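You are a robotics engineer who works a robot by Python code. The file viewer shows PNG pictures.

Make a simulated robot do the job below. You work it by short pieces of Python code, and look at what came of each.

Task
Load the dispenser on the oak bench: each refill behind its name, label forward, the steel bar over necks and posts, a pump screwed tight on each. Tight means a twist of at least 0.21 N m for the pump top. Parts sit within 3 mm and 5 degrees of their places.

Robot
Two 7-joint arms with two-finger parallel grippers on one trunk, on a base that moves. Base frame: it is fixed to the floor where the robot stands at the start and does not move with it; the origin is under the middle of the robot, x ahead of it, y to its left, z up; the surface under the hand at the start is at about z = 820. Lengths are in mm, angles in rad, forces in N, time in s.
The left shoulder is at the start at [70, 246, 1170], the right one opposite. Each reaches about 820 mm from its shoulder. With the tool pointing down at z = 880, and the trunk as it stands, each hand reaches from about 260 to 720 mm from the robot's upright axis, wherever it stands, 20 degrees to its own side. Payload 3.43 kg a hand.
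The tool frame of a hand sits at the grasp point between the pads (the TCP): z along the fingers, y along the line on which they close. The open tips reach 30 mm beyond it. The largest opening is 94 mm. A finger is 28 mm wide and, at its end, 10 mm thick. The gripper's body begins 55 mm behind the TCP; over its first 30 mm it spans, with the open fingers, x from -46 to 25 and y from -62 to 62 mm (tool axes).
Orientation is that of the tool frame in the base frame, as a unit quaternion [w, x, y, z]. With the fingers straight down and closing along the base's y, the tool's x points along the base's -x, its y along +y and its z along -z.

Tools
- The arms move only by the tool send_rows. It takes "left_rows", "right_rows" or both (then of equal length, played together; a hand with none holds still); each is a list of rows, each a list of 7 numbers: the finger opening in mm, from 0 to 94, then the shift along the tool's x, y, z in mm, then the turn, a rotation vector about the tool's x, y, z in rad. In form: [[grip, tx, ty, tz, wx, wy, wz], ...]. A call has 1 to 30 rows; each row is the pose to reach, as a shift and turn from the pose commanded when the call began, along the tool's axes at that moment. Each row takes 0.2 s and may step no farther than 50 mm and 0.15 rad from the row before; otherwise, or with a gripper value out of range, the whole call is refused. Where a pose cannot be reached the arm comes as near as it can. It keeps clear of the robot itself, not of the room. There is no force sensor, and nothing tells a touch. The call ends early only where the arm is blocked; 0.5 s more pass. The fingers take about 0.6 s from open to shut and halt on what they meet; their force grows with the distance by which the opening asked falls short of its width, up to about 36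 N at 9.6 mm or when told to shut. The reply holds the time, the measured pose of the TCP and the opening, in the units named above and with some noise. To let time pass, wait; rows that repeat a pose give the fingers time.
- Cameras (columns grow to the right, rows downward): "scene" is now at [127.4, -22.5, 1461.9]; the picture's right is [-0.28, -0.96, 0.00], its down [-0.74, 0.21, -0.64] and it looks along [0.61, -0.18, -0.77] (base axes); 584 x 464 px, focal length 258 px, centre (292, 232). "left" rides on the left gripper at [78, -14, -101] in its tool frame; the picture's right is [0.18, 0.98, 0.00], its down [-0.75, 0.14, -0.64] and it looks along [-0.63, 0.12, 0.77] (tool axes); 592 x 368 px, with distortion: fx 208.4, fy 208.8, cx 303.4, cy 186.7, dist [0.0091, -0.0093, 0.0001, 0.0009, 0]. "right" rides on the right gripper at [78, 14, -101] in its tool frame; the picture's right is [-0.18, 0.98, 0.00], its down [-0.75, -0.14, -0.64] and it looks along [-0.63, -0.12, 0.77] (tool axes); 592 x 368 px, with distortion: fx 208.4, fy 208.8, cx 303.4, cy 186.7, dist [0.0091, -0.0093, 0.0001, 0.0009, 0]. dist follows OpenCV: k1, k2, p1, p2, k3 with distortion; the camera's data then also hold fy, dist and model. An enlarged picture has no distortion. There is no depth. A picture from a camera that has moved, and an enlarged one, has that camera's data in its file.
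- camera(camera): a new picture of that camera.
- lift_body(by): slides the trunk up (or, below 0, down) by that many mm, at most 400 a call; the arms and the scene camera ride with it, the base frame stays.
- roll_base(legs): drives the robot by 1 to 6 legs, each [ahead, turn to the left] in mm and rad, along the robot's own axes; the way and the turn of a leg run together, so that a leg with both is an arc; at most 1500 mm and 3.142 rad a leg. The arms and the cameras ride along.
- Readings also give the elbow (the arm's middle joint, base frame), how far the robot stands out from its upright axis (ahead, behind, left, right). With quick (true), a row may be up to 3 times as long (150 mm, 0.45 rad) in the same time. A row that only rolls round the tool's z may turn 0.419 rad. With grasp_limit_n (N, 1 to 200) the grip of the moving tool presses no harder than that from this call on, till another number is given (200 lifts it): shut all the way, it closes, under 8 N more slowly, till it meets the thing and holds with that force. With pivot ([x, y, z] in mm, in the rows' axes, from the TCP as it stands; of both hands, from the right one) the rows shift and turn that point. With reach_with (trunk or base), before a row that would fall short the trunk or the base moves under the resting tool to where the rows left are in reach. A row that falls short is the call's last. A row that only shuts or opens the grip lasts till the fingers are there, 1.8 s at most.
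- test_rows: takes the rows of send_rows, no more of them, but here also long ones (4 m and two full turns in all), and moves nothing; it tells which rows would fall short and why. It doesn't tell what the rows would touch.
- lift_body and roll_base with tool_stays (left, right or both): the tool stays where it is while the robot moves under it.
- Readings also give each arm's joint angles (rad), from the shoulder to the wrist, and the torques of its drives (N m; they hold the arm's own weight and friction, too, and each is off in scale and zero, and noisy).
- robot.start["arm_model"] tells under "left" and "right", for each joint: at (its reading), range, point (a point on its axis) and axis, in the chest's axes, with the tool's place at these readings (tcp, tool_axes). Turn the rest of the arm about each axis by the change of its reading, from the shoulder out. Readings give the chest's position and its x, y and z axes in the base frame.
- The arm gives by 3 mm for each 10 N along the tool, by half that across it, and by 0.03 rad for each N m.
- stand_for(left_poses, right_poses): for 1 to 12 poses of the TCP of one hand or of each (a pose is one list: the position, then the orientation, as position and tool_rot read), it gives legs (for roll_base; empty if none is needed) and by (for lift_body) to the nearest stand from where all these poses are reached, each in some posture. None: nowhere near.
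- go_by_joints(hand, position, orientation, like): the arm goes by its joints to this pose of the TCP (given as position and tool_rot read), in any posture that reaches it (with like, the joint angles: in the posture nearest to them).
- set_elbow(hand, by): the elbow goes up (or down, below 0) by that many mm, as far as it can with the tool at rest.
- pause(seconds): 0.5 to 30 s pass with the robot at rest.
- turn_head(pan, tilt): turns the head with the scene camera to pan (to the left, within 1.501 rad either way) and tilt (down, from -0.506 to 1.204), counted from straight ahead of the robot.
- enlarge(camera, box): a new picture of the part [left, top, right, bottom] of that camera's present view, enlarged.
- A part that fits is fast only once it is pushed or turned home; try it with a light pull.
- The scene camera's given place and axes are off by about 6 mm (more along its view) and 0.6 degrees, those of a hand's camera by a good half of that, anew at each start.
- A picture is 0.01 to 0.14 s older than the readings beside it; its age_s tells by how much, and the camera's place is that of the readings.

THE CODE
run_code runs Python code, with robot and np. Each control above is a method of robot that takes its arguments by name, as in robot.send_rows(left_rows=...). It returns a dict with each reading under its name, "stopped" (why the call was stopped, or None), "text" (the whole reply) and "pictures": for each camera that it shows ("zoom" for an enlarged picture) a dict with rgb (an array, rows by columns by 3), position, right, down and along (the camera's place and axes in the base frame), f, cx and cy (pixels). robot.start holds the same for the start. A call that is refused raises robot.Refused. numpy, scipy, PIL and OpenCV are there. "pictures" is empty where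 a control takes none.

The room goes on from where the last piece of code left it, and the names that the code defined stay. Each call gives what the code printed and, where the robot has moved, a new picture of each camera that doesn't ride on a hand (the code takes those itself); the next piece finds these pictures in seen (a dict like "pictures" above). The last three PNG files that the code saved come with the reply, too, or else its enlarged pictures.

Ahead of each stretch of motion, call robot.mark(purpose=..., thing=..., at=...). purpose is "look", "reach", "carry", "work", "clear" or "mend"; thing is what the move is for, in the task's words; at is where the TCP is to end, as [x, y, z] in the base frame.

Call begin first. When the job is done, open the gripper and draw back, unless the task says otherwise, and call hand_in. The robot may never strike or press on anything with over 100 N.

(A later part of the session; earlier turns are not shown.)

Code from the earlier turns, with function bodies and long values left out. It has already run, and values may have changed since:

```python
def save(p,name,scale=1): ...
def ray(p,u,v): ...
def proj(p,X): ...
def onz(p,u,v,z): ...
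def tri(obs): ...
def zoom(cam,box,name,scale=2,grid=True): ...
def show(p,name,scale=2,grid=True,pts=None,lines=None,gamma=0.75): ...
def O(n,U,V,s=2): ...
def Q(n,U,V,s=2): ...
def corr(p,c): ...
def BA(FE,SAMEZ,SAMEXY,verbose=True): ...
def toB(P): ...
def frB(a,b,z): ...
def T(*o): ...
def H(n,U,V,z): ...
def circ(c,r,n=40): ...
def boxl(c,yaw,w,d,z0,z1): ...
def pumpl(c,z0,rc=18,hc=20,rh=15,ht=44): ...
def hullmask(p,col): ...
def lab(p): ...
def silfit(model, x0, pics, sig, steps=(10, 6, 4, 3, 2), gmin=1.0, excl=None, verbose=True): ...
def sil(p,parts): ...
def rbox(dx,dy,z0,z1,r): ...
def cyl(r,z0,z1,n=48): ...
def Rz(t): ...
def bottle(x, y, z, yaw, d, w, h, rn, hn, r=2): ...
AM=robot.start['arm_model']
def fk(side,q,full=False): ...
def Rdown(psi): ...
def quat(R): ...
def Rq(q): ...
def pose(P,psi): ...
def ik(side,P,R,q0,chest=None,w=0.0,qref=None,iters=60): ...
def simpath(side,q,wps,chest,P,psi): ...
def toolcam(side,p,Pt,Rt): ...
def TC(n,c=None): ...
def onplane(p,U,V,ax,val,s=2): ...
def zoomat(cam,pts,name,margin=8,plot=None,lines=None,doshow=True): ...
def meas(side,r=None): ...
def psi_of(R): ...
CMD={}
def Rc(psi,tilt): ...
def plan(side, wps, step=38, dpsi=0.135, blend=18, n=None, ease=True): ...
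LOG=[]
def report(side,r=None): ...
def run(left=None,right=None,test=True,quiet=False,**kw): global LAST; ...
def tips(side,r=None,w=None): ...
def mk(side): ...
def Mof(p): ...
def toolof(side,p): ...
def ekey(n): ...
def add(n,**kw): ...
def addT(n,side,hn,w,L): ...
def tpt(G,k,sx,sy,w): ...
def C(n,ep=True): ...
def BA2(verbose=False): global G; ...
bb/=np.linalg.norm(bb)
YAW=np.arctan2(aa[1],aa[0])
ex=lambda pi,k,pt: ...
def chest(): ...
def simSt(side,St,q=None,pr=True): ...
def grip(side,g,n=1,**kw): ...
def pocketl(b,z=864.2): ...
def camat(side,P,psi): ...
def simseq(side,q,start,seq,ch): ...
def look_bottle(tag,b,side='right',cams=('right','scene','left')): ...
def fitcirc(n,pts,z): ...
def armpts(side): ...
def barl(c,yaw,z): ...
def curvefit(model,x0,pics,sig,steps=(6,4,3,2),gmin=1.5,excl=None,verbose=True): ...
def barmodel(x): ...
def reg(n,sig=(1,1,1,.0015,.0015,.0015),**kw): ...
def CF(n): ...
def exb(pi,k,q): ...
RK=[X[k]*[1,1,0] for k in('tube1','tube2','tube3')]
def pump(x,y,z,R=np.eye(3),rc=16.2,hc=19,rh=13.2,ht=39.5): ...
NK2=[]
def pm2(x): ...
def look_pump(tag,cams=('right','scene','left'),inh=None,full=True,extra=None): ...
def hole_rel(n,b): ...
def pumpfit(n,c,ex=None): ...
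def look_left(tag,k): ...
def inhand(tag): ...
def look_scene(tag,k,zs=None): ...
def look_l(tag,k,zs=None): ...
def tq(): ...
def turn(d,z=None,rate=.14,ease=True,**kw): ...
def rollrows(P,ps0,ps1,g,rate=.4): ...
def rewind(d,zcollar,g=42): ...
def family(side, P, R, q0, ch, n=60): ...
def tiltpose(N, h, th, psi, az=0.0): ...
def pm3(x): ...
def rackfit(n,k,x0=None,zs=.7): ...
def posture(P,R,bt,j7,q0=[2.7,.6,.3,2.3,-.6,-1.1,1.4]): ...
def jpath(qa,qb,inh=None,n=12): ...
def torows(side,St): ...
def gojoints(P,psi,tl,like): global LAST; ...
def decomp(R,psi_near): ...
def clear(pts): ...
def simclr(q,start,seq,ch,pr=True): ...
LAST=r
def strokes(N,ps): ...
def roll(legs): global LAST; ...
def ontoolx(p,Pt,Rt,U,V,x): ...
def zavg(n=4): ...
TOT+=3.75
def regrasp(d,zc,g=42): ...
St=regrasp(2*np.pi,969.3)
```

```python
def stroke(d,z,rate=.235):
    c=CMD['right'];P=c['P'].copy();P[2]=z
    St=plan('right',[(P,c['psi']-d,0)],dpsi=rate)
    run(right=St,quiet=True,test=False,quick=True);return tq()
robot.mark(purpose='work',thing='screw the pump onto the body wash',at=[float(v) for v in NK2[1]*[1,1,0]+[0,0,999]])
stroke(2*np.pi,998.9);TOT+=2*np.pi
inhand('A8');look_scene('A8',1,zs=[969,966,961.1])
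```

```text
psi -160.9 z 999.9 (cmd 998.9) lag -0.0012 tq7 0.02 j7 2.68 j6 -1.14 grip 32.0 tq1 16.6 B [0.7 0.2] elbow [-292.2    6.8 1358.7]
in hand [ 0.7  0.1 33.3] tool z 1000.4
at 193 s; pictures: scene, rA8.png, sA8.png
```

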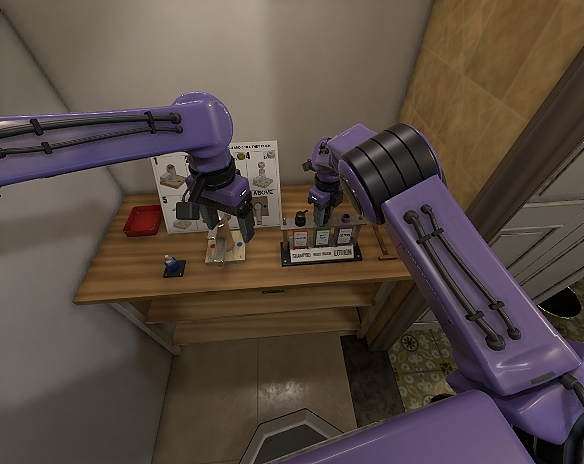

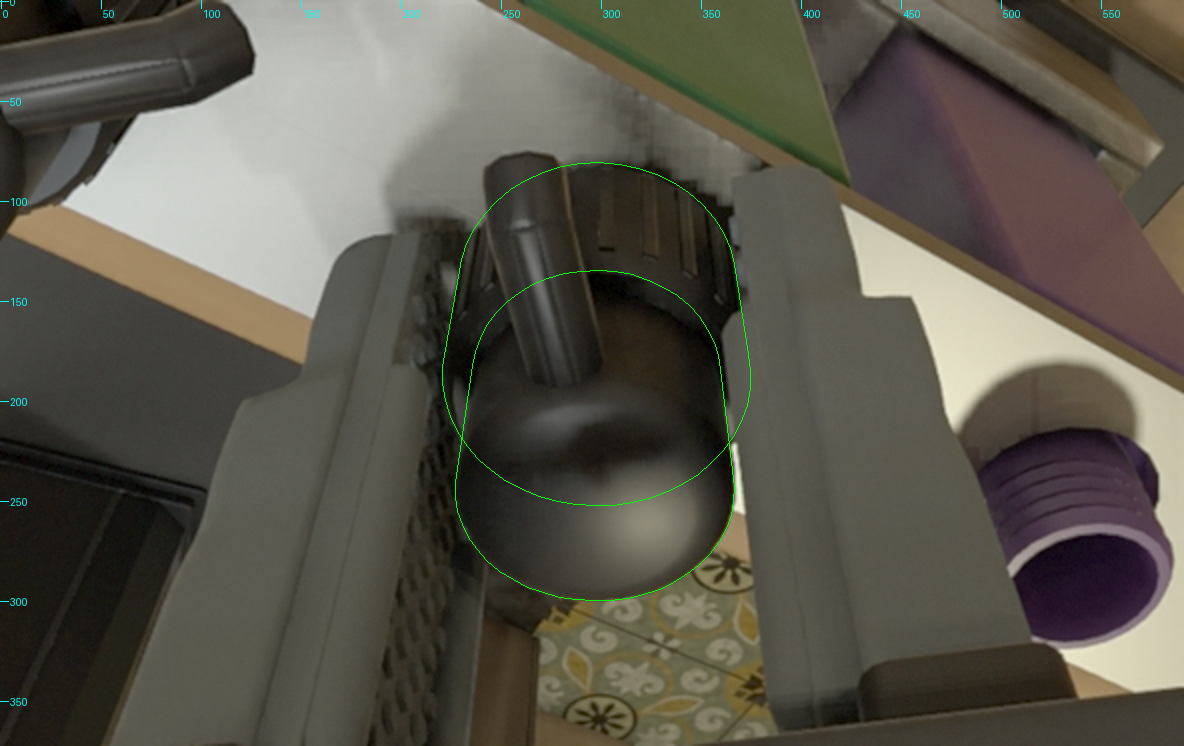

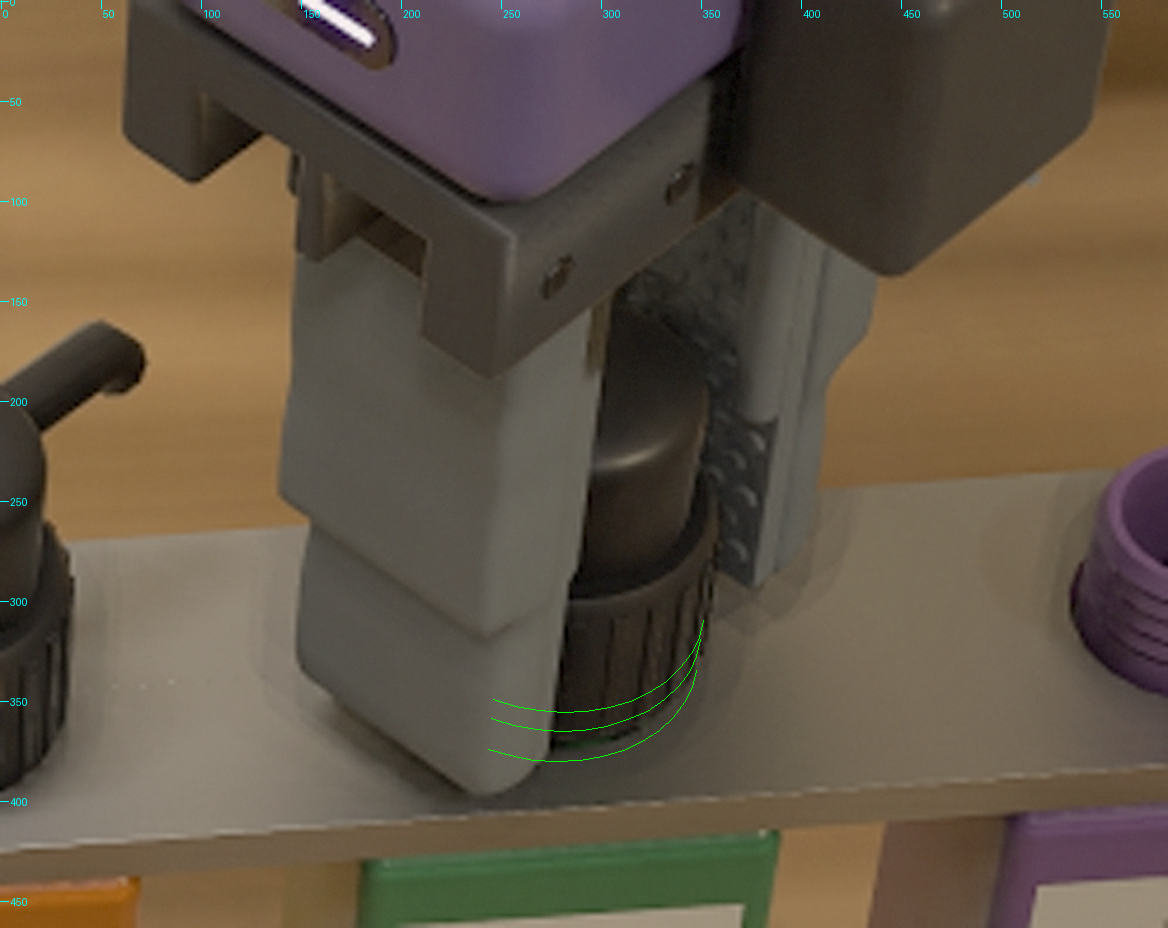

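```python
def two(tag,k0,k1):
    n='s'+tag;zoomat('scene',np.r_[circ(NK2[k0]-[0,0,22],20),circ(NK2[k1]-[0,0,22],20),circ(NK2[k0]+[0,0,28],20),circ(NK2[k1]+[0,0,28],20)],n,margin=1,doshow=False)
    p=CF(n);show(p,n,gamma=.55,lines=[circ(NK2[k]*[1,1,0]+[0,0,z],r)[17:24] for k in(k0,k1) for z,r in[(962.3,16),(981.3,16)]])
two('A9',0,1)
```

```text
at 193 s; pictures: sA9.png
```

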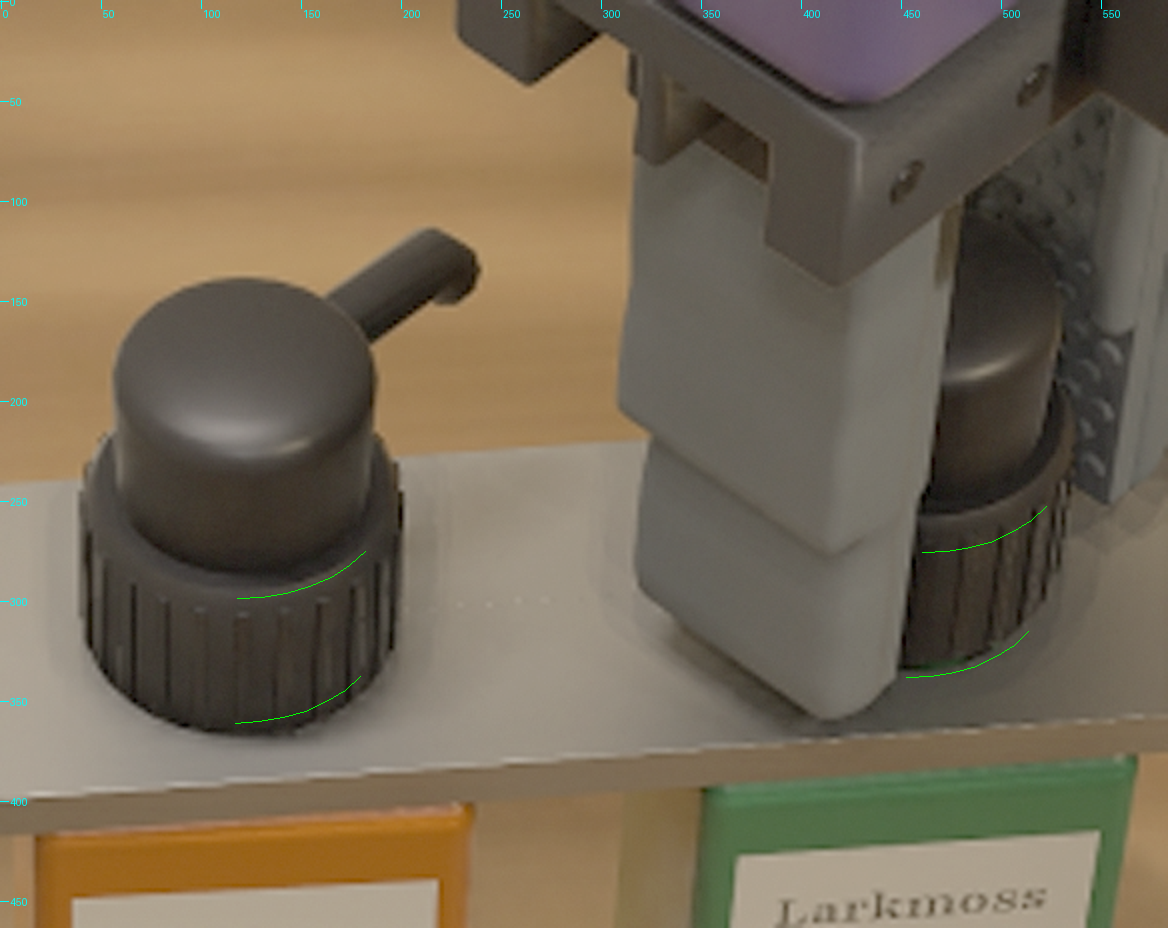

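```python
robot.mark(purpose='work',thing='take the body wash pump anew and screw it on',at=[float(v) for v in NK2[1]*[1,1,0]+[0,0,996.5]])
run(right=regrasp(2*np.pi,966.3),grasp_limit_n=26)
assert 30<LAST['right_grip_width']<34
stroke(2*np.pi,996.3);TOT+=2*np.pi
inhand('A10');two('A10',0,1)
```

```text
t 198.9 rows 25
right P [ 473.7 -248.7 1001.1] B [   0.9    1.5 1001.1] err [-0.8  2.9  1.3] rot [-0.0043  0.0013 -0.0031] psi -161.1 grip 32.0
   q [1.885, 0.49, 0.805, 1.171, -0.651, -1.367, -2.8] tq [17.67, -1.78, 8.35, -2.51, 0.33, 0.37, 0.02] elbowB [-259.9 -165.9 1310.6] chest z 1250.0
psi -160.9 z 999.1 (cmd 996.3) lag -0.0012 tq7 0.05 j7 2.69 j6 -1.13 grip 32.0 tq1 16.4 B [0.5 0.4] elbow [-290.5    8.7 1356.4]
in hand [-0.9  0.1 34.4] tool z 997.6
at 205 s; pictures: scene, rA10.png, sA10.png
```

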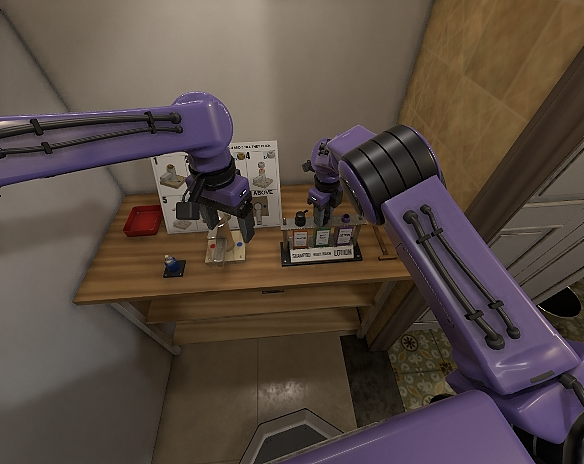

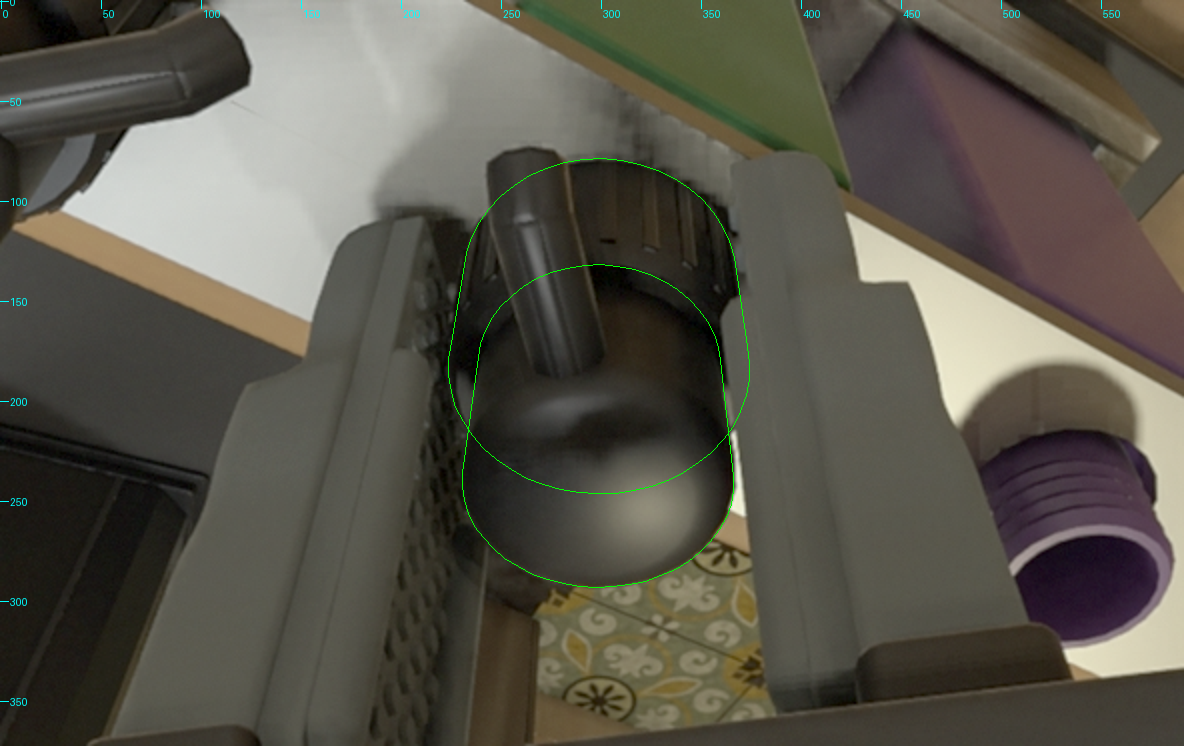

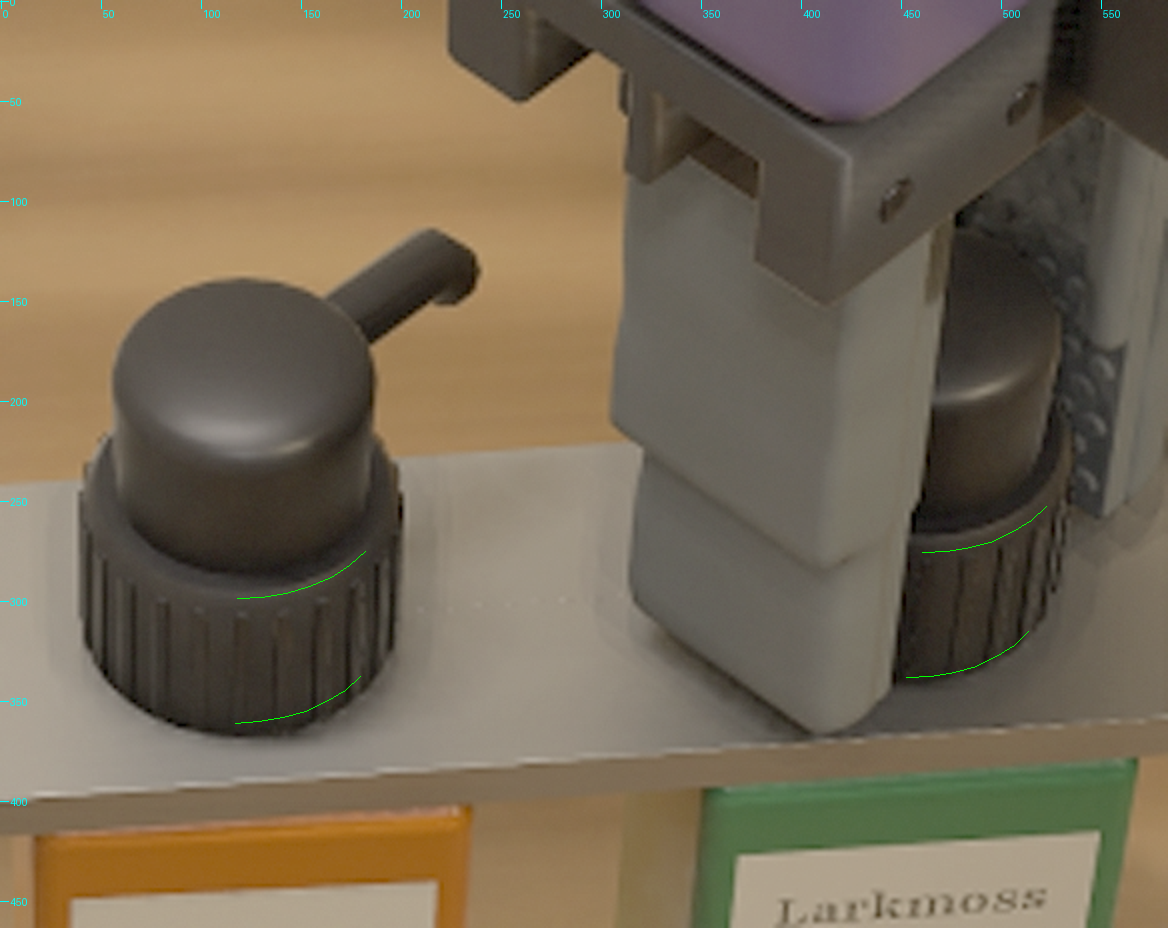

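```python
robot.mark(purpose='work',thing='take the body wash pump anew and screw it tight',at=[float(v) for v in NK2[1]*[1,1,0]+[0,0,995.5]])
run(right=regrasp(np.pi+.35,963.3),grasp_limit_n=26)
assert 30<LAST['right_grip_width']<34
zoom('right',[215,110,400,240],'rB0',grid=False)
stroke(2.3,995.2,rate=.2);TOT+=2.3;print(np.degrees(TOT))
zoom('right',[215,110,400,240],'rB1',grid=False);two('B1',0,1)
```

```text
t 210.5 rows 18
right P [ 473.7 -248.7  997.2] B [  0.9   1.5 997.2] err [-0.8  2.9  0.4] rot [ 0.0031  0.0032 -0.002 ] psi 39.0 grip 31.7
   q [2.066, 0.192, 0.251, 1.171, -0.082, -1.114, -0.367] tq [17.48, -0.69, 3.28, -4.76, 0.18, 0.17, -0.04] elbowB [-271.3  -95.9 1361.8] chest z 1250.4
psi -92.7 z 997.1 (cmd 995.2) lag 0.0012 tq7 0.06 j7 1.61 j6 -1.09 grip 31.7 tq1 17.5 B [0.5 1.4] elbow [-280.1  -23.9 1365.2]
1066.639466054148
at 214 s; pictures: scene, rB0.png, rB1.png, sB1.png
```

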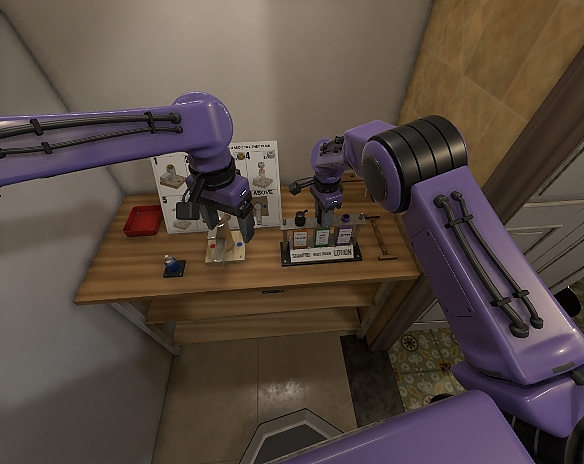

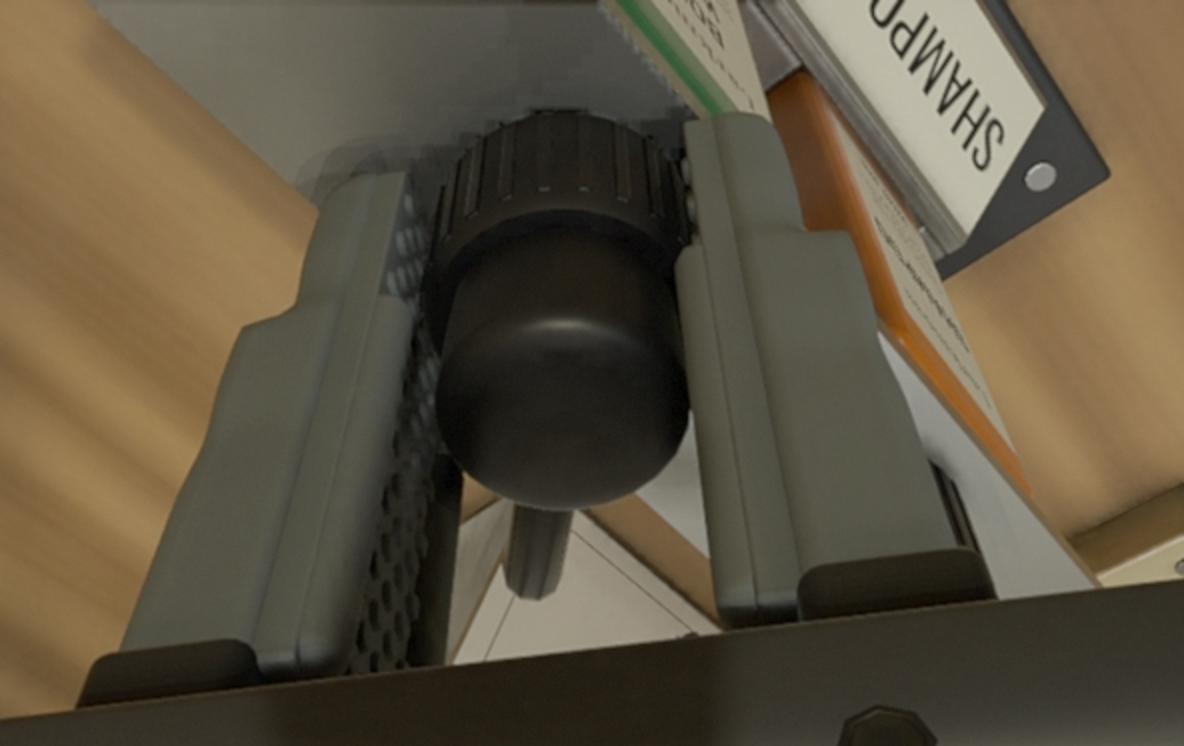

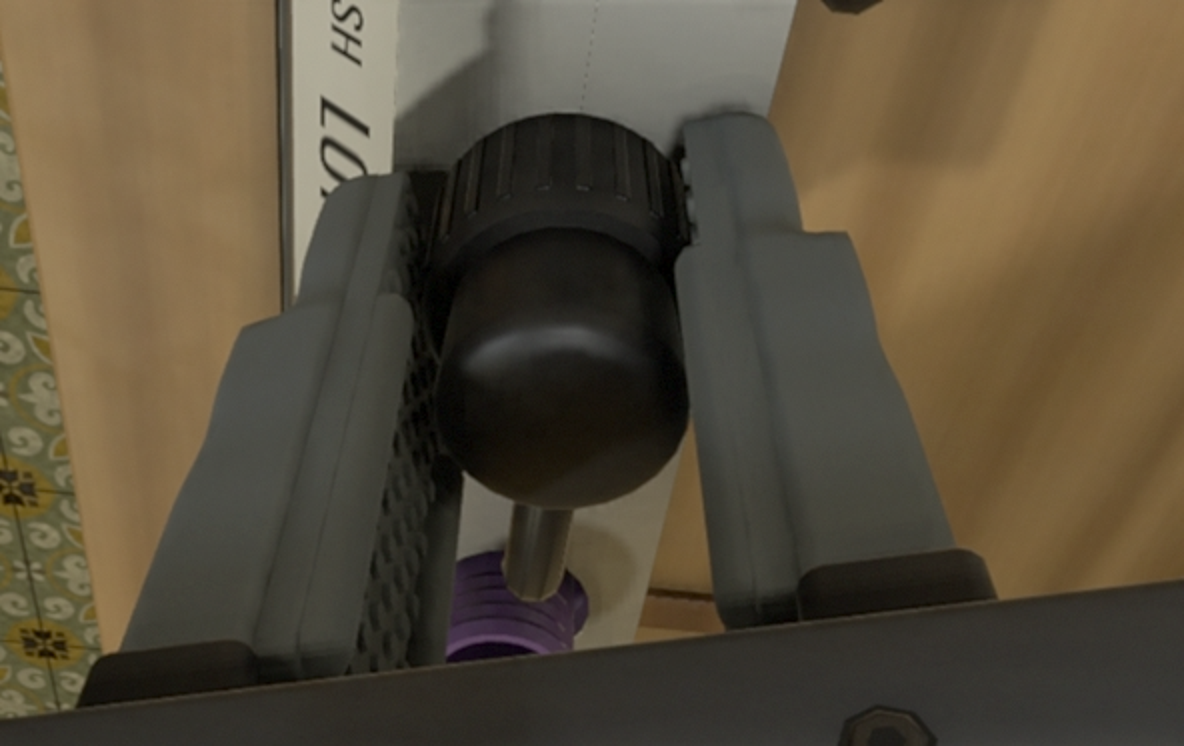

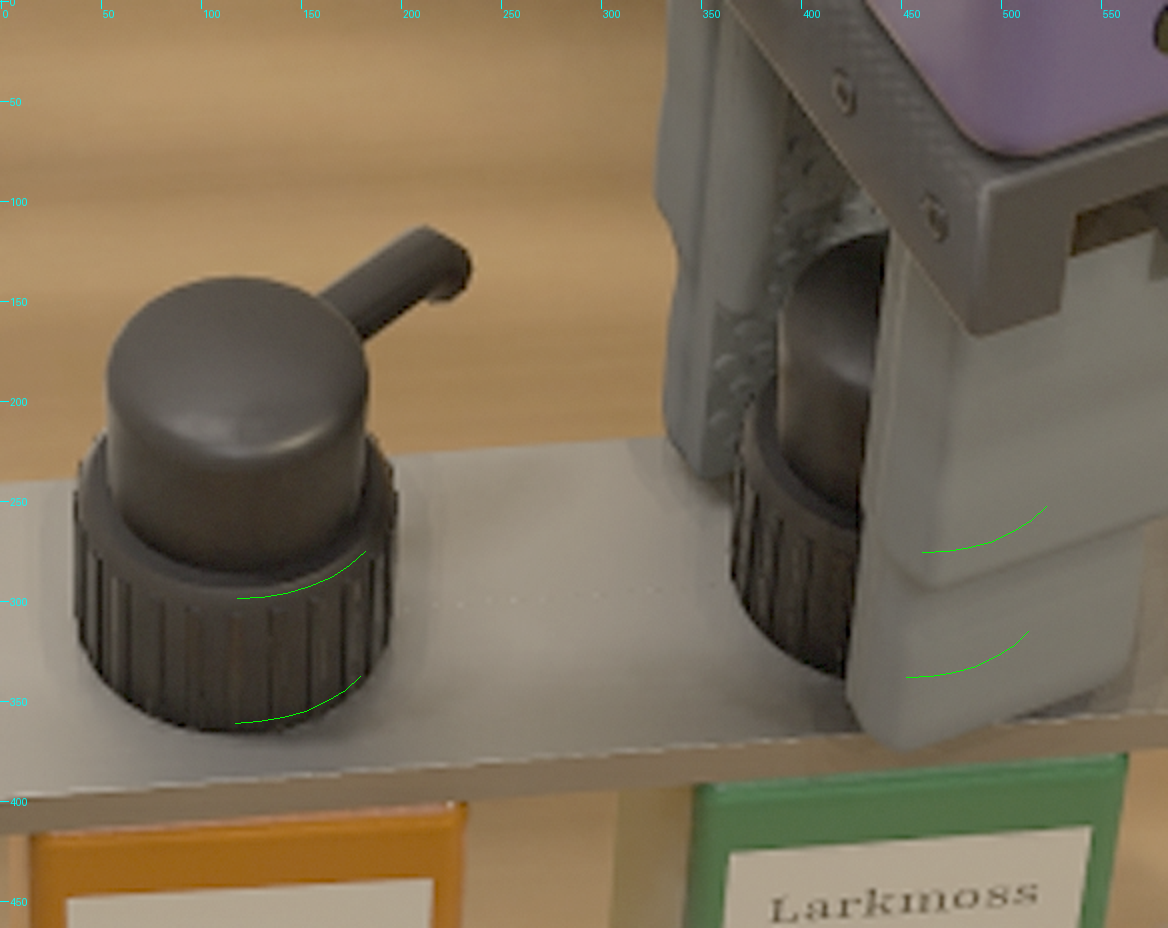

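```python
robot.mark(purpose='work',thing='tighten the body wash pump',at=[float(v) for v in NK2[1]*[1,1,0]+[0,0,995]])
for i in range(3):
    t7,lag=turn(.35,z=995.1,rate=.12,ease=False);TOT+=.35;print(np.degrees(TOT))
    if t7>.33: break
zoom('right',[215,110,400,240],'rB2',grid=False);two('B2',0,1)
```

```text
psi -112.7 z 996.8 (cmd 995.1) lag 0.0050 tq7 0.25 j7 1.91 j6 -1.09 grip 31.5 tq1 17.9 B [0.3 0.9] elbow [-285.   -14.9 1361.2]
1086.692988883727
psi -132.8 z 995.5 (cmd 995.1) lag 0.0072 tq7 0.36 j7 2.23 j6 -1.11 grip 32.3 tq1 17.8 B [1.5 2.7] elbow [-286.5   -4.9 1357.5]
1106.7465117133058
at 216 s; pictures: scene, rB2.png, sB2.png
```

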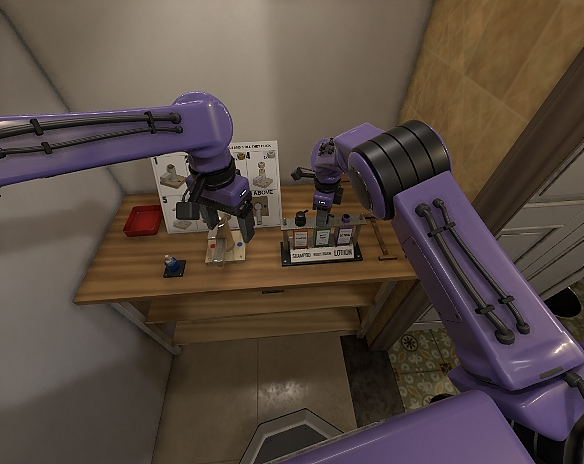

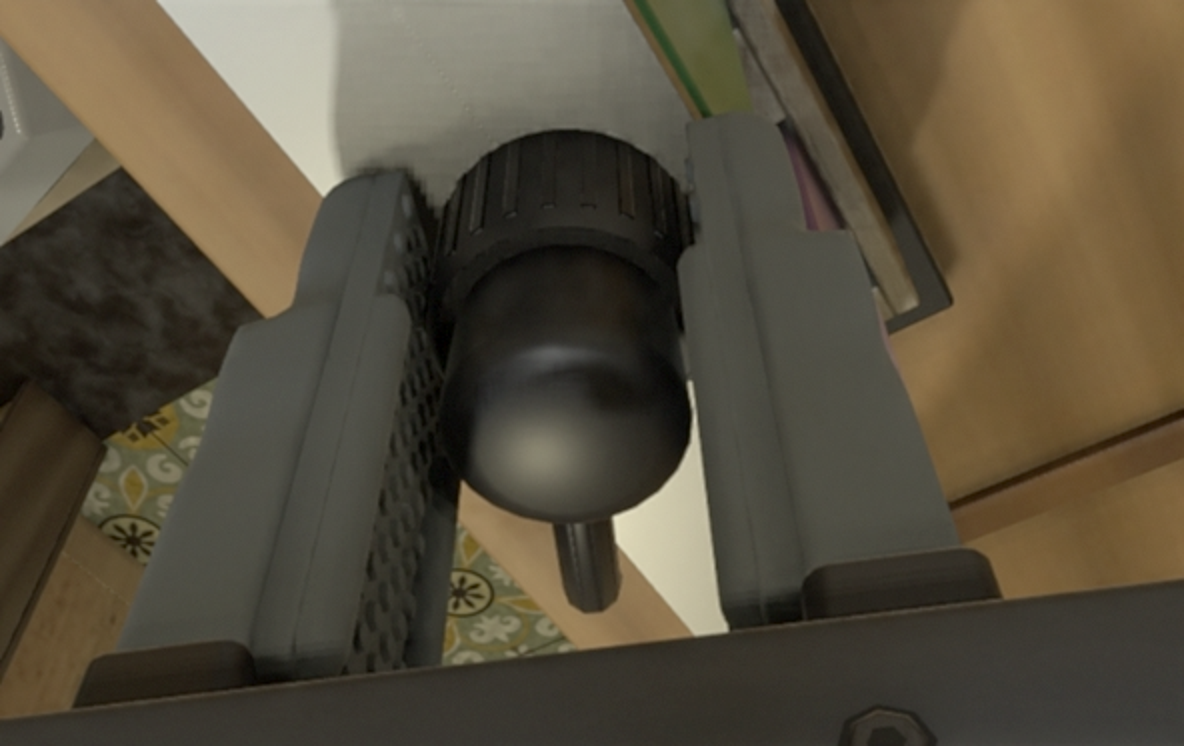

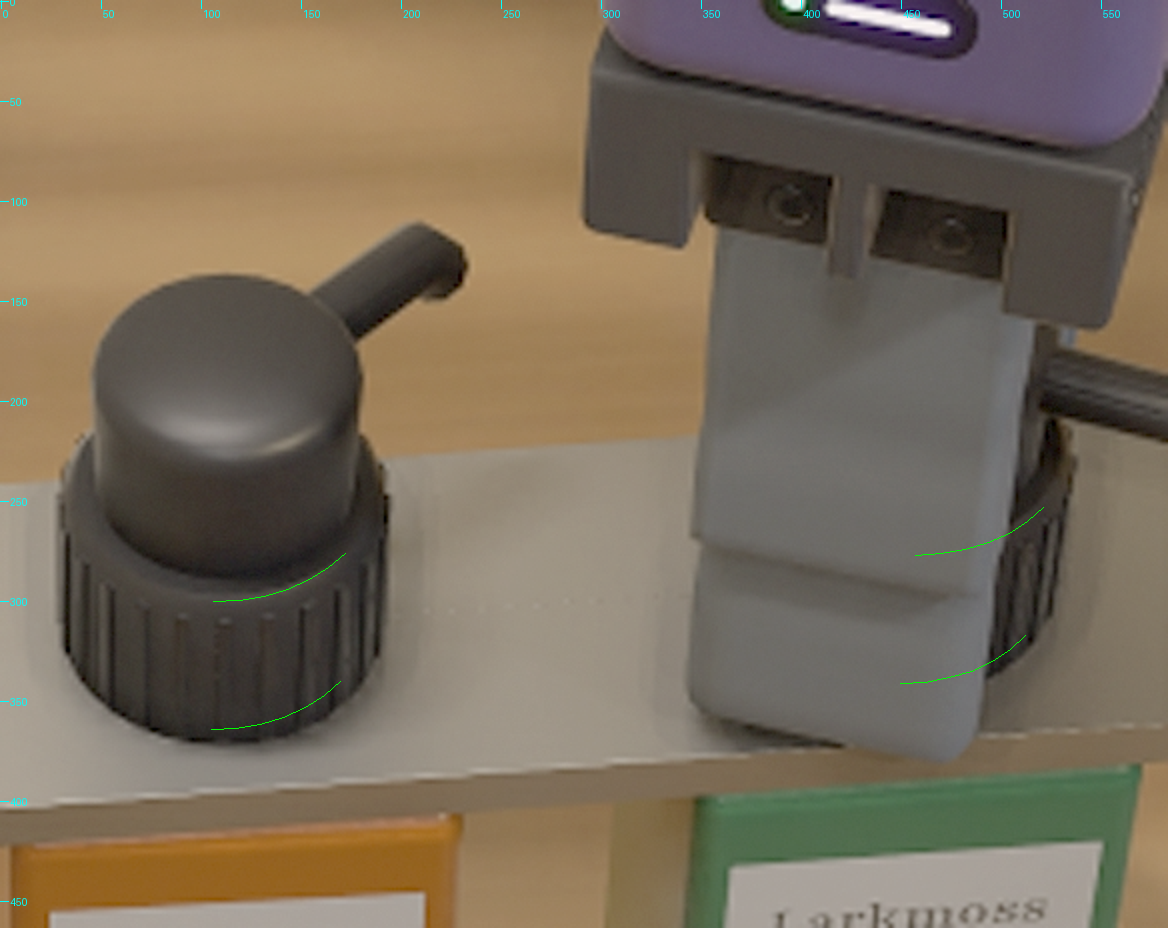

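```python
def hold(n=3):
    global LAST
    o=[]
    for i in range(n):
        LAST=robot.pause(seconds=0.5);o.append(tq())
    print('mean',np.mean(o,0))
hold(3)
free=[(r['time_s'],r['right_joint torques'][6],r['right_grip_width']) for r in LOG if r['time_s']>100]
print(free)
```

```text
psi -132.8 z 995.5 (cmd 995.1) lag 0.0072 tq7 0.30 j7 2.23 j6 -1.11 grip 32.3 tq1 17.6 B [1.5 2.7] elbow [-286.5   -4.9 1357.5]
psi -132.8 z 995.5 (cmd 995.1) lag 0.0072 tq7 0.24 j7 2.23 j6 -1.11 grip 32.3 tq1 17.7 B [1.5 2.7] elbow [-286.5   -4.9 1357.5]
psi -132.8 z 995.5 (cmd 995.1) lag 0.0072 tq7 0.26 j7 2.23 j6 -1.11 grip 32.3 tq1 17.7 B [1.5 2.7] elbow [-286.5   -4.9 1357.5]
mean [0.26666667 0.00719893]
[(104.7, 0.01, 42.2), (105.9, -0.03, 32.2), (109.2, 0.02, 32.2), (112.4, 0.05, 32.2), (115.6, 0.03, 32.2), (118.9, 0.04, 32.2), (119.4, -0.1, 42.2), (124.6, 0.01, 42.2), (125.4, -0.02, 32.4), (127.9, 0.03, 32.4), (130.4, -0.06, 32.4), (132.9, 0.04, 32.4), (136.0, -0.04, 32.4), (138.3, 0.04, 32.4), (141.1, -0.09, 32.4), (142.6, -0.02, 42.3), (146.1, 0.0, 42.3), (146.7, -0.07, 32.4), (148.4, 0.04, 32.4), (150.0, 0.04, 32.4), (151.5, 0.12, 32.4), (153.2, 0.52, 31.6), (153.7, -0.1, 45.8), (157.1, 0.01, 51.9), (158.8, -0.03, 45.6), (159.7, 0.01, 32.0), (161.8, -0.08, 32.0), (163.9, -0.1, 32.0), (165.4, -0.06, 32.0), (167.6, -0.1, 32.0), (169.8, -0.09, 32.0), (172.0, -0.12, 32.0), (173.8, -0.01, 32.0), (180.2, 0.04, 32.0), (186.3, 0.0, 32.0), (192.7, 0.02, 32.0), (198.9, 0.02, 32.0), (205.3, 0.05, 32.0), (210.5, -0.04, 31.7), (213.8, 0.06, 31.7), (215.0, 0.25, 31.5), (216.3, 0.36, 32.3)]
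at 218 s; pictures: scene
```

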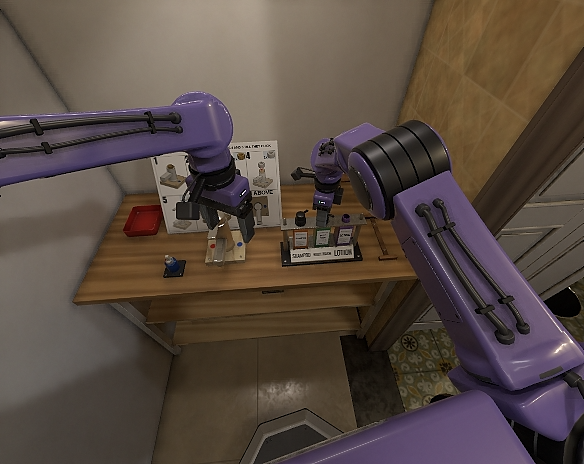

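```python
robot.mark(purpose='work',thing='tighten the body wash pump',at=[float(v) for v in NK2[1]*[1,1,0]+[0,0,995]])
c=CMD['right']
St=np.array([np.r_[c['P'],c['psi']-d,0,0,0] for d in(0,.05,.10,.15)])
run(right=St,quiet=True,grasp_limit_n=35);tq();TOT+=.15
hold(2)
zoom('right',[215,110,400,240],'rB3',grid=False);two('B3',0,1)
```

```text
psi -141.4 z 995.0 (cmd 995.1) lag 0.0090 tq7 0.41 j7 2.37 j6 -1.11 grip 32.1 tq1 18.3 B [1.3 1.5] elbow [-288.8   -1.9 1359. ]
psi -141.4 z 995.0 (cmd 995.1) lag 0.0090 tq7 0.36 j7 2.37 j6 -1.11 grip 32.0 tq1 18.0 B [1.3 1.5] elbow [-288.8   -1.9 1359. ]
psi -141.4 z 995.0 (cmd 995.1) lag 0.0090 tq7 0.26 j7 2.37 j6 -1.11 grip 32.0 tq1 18.2 B [1.3 1.5] elbow [-288.8   -1.9 1359. ]
mean [0.31       0.00897949]
at 220 s; pictures: scene, rB3.png, sB3.png
```

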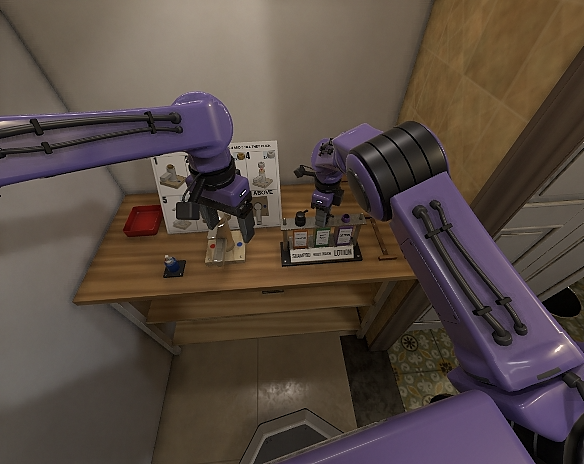

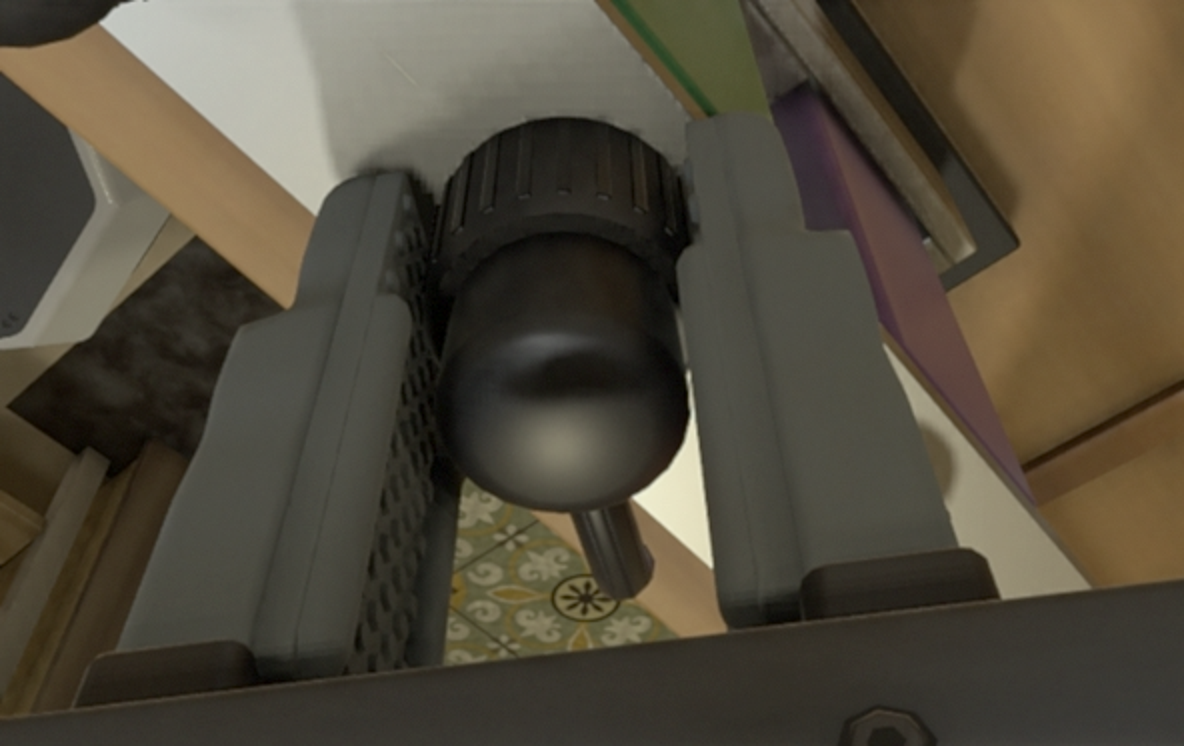

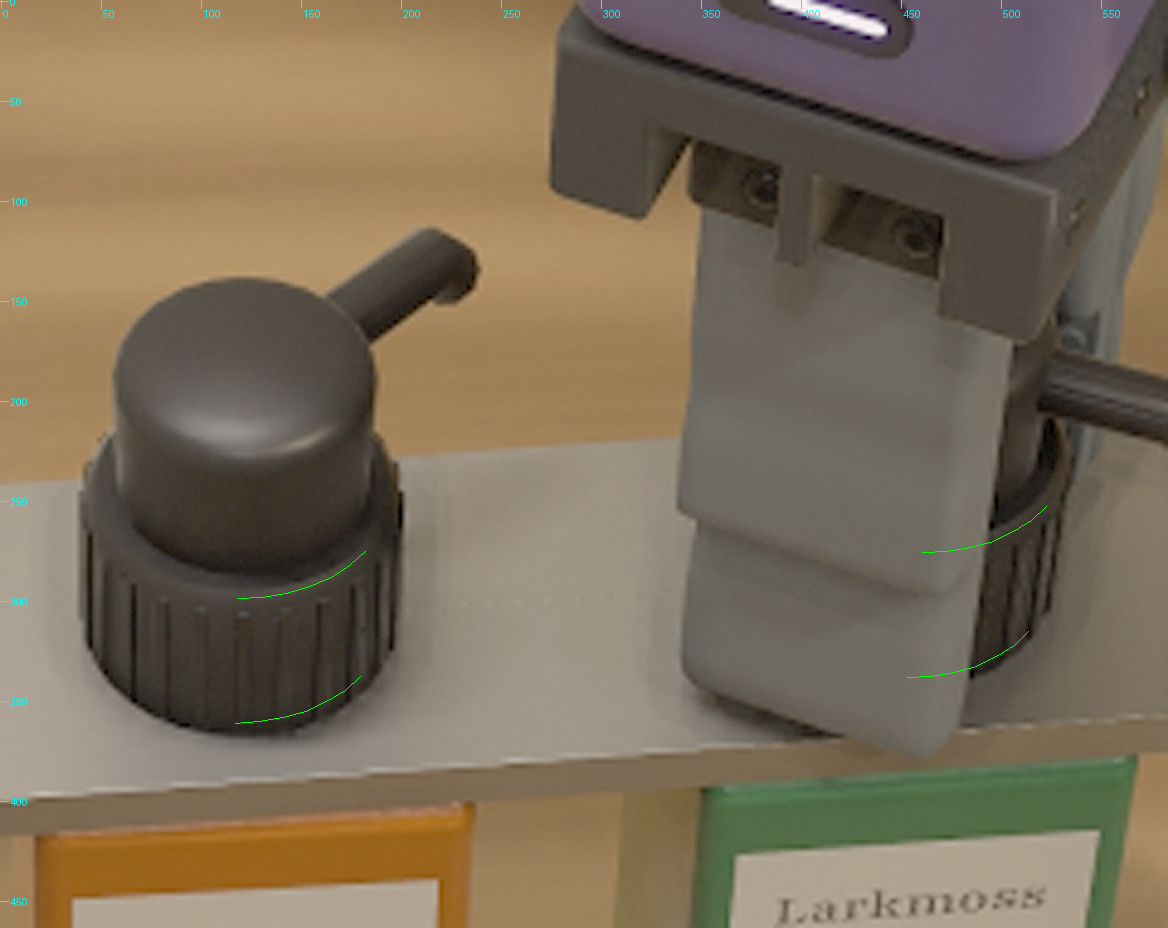

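```python
ch=chest();q0=np.array(LAST['right_joint angles']);hd=LAST['robot x, y, heading'][2];ps0=CMD['right']['psi'];P0=CMD['right']['P'];print(ps0-YAW)
R3=RK[2];N3=NK2[2]*[1,1,0]
for fw in(200,220,240):
  for pre in('stay','pre'):
    print('fw',fw,pre);dv=fw*np.array([np.cos(hd),np.sin(hd),0]);ch2=(ch[0]+dv,ch[1])
    if pre=='stay': Pm,pm=P0*[1,1,0]+[0,0,1050],ps0
    else: Pm,pm=R3-dv+40*bb+[0,0,1050],YAW
    q=simclr(q0,(P0,ps0),[('up',P0*[1,1,0]+[0,0,1045],ps0),('pre',Pm,pm)],ch)
    pts=fk('right',q,True)[2]@ch[1].T+ch[0];print('   roll clear',min(clear(pts+dv*s) for s in np.linspace(0,1,13)).round(0))
    Pb=N3+dv+[0,0,1146]
    q=simclr(q,(Pm+dv,pm),[('look',R3+[0,0,1018],YAW),('grip',R3+[0,0,972],YAW),('lift',R3+[0,0,1095],YAW),('carry',Pb,YAW)],ch2)
    pts=fk('right',q,True)[2]@ch[1].T+ch[0];print('   roll clear',min(clear(pts+dv*s) for s in np.linspace(0,1,13)).round(0))
r=robot.camera(camera='scene');zoomat('scene',np.r_[circ(R3+[0,0,938],40),circ(R3+[0,0,990],40)],'sC0',lines=sil(CF('sB3'),[]) if False else None)
```

```text
-2.100310062310176
fw 200 stay
  up     [ 2.17 -0.14 -0.22  1.19  0.63 -1.19  2.45] err 0 elbow [-296.  -18. 1387.] clear 234
  pre    [ 2.18 -0.11 -0.17  1.19  0.57 -1.19  2.49] err 0 elbow [-296.  -26. 1391.] clear 228
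   roll clear 222.0
  look   [ 1.95  0.57  0.13  0.77  0.03 -1.38  0.24] err 0 elbow [ -78. -164. 1315.] clear 42
  grip   [ 1.83  0.56  0.16  0.71  0.04 -1.31  0.2 ] err 0 elbow [ -71. -160. 1285.] clear 42
  lift   [ 2.1   0.56  0.11  0.78  0.06 -1.54  0.32] err 0 elbow [ -90. -165. 1350.] clear 42
  carry  [ 2.39  0.28  0.15  1.22  0.07 -1.41  0.64] err 0 elbow [-119.  -96. 1433.] clear 73
   roll clear 127.0
fw 200 pre
  up     [ 2.17 -0.14 -0.22  1.19  0.63 -1.19  2.45] err 0 elbow [-296.  -18. 1387.] clear 234
  pre    [ 2.07  0.49  0.07  0.88  0.08 -1.38  0.31] err 0 elbow [-278. -185. 1346.] clear 42
   roll clear 42.0
  look   [ 1.96  0.55  0.09  0.77  0.08 -1.37  0.22] err 0 elbow [ -77. -160. 1316.] clear 42
  grip   [ 1.83  0.54  0.11  0.71  0.09 -1.3   0.19] err 0 elbow [ -70. -157. 1286.] clear 42
  lift   [ 2.1   0.54  0.07  0.78  0.11 -1.53  0.3 ] err 0 elbow [ -89. -161. 1351.] clear 42
  carry  [ 2.39  0.25  0.11  1.22  0.12 -1.4   0.61] err 0 elbow [-120.  -88. 1435.] clear 73
   roll clear 135.0
fw 220 stay
  up     [ 2.17 -0.14 -0.22  1.19  0.63 -1.19  2.45] err 0 elbow [-296.  -18. 1387.] clear 234
  pre    [ 2.18 -0.11 -0.17  1.19  0.57 -1.19  2.49] err 0 elbow [-296.  -26. 1391.] clear 228
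   roll clear 221.0
  look   [ 2.07  0.6   0.09  0.94 -0.04 -1.29  0.24] err 0 elbow [ -71. -173. 1338.] clear 42
  grip   [ 1.95  0.6   0.12  0.9  -0.05 -1.21  0.2 ] err 0 elbow [ -62. -170. 1311.] clear 42
  lift   [ 2.22  0.59  0.07  0.95 -0.01 -1.46  0.31] err 0 elbow [ -86. -174. 1372.] clear 42
  carry  [ 2.38  0.29  0.15  1.22  0.07 -1.41  0.64] err 0 elbow [ -99.  -92. 1433.] clear 73
   roll clear 126.0
fw 220 pre
  up     [ 2.17 -0.14 -0.22  1.19  0.63 -1.19  2.45] err 0 elbow [-296.  -18. 1387.] clear 234
  pre    [ 2.17  0.51  0.04  1.04  0.01 -1.29  0.3 ] err 0 elbow [-290. -196. 1367.] clear 38
   roll clear 38.0
  look   [ 2.07  0.58  0.05  0.94  0.01 -1.28  0.22] err 0 elbow [ -69. -168. 1340.] clear 42
  grip   [ 1.95  0.58  0.08  0.9   0.   -1.2   0.18] err 0 elbow [ -60. -166. 1312.] clear 42
  lift   [ 2.22  0.57  0.02  0.95  0.04 -1.45  0.29] err 0 elbow [ -84. -169. 1374.] clear 42
  carry  [ 2.39  0.26  0.11  1.22  0.11 -1.4   0.61] err 0 elbow [-100.  -85. 1435.] clear 74
   roll clear 133.0
fw 240 stay
  up     [ 2.17 -0.14 -0.22  1.19  0.63 -1.19  2.45] err 0 elbow [-296.  -18. 1387.] clear 234
  pre    [ 2.18 -0.11 -0.17  1.19  0.57 -1.19  2.49] err 0 elbow [-296.  -26. 1391.] clear 228
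   roll clear 220.0
  look   [ 2.16  0.64  0.05  1.09 -0.11 -1.22  0.24] err 0 elbow [ -64. -180. 1356.] clear 42
  grip   [ 2.04  0.64  0.08  1.05 -0.12 -1.13  0.21] err 0 elbow [ -53. -178. 1330.] clear 42
  lift   [ 2.32  0.62  0.02  1.09 -0.07 -1.39  0.31] err 0 elbow [ -82. -181. 1389.] clear 42
  carry  [ 2.38  0.29  0.16  1.22  0.06 -1.42  0.65] err 0 elbow [ -80.  -89. 1432.] clear 68
   roll clear 126.0
fw 240 pre
  up     [ 2.17 -0.14 -0.22  1.19  0.63 -1.19  2.45] err 0 elbow [-296.  -18. 1387.] clear 234
  pre    [ 2.25  0.54  0.    1.17 -0.05 -1.23  0.3 ] err 0 elbow [-303. -206. 1384.] clear 32
   roll clear 32.0
  look   [ 2.16  0.61  0.01  1.09 -0.06 -1.2   0.22] err 0 elbow [ -62. -175. 1358.] clear 42
  grip   [ 2.04  0.61  0.04  1.05 -0.07 -1.12  0.18] err 0 elbow [ -51. -173. 1332.] clear 42
  lift   [ 2.32  0.59 -0.02  1.09 -0.02 -1.38  0.28] err 0 elbow [ -80. -175. 1392.] clear 42
  carry  [ 2.39  0.26  0.12  1.22  0.11 -1.41  0.62] err 0 elbow [ -80.  -82. 1435.] clear 75
   roll clear 133.0
at 220 s; pictures: sC0.png
```

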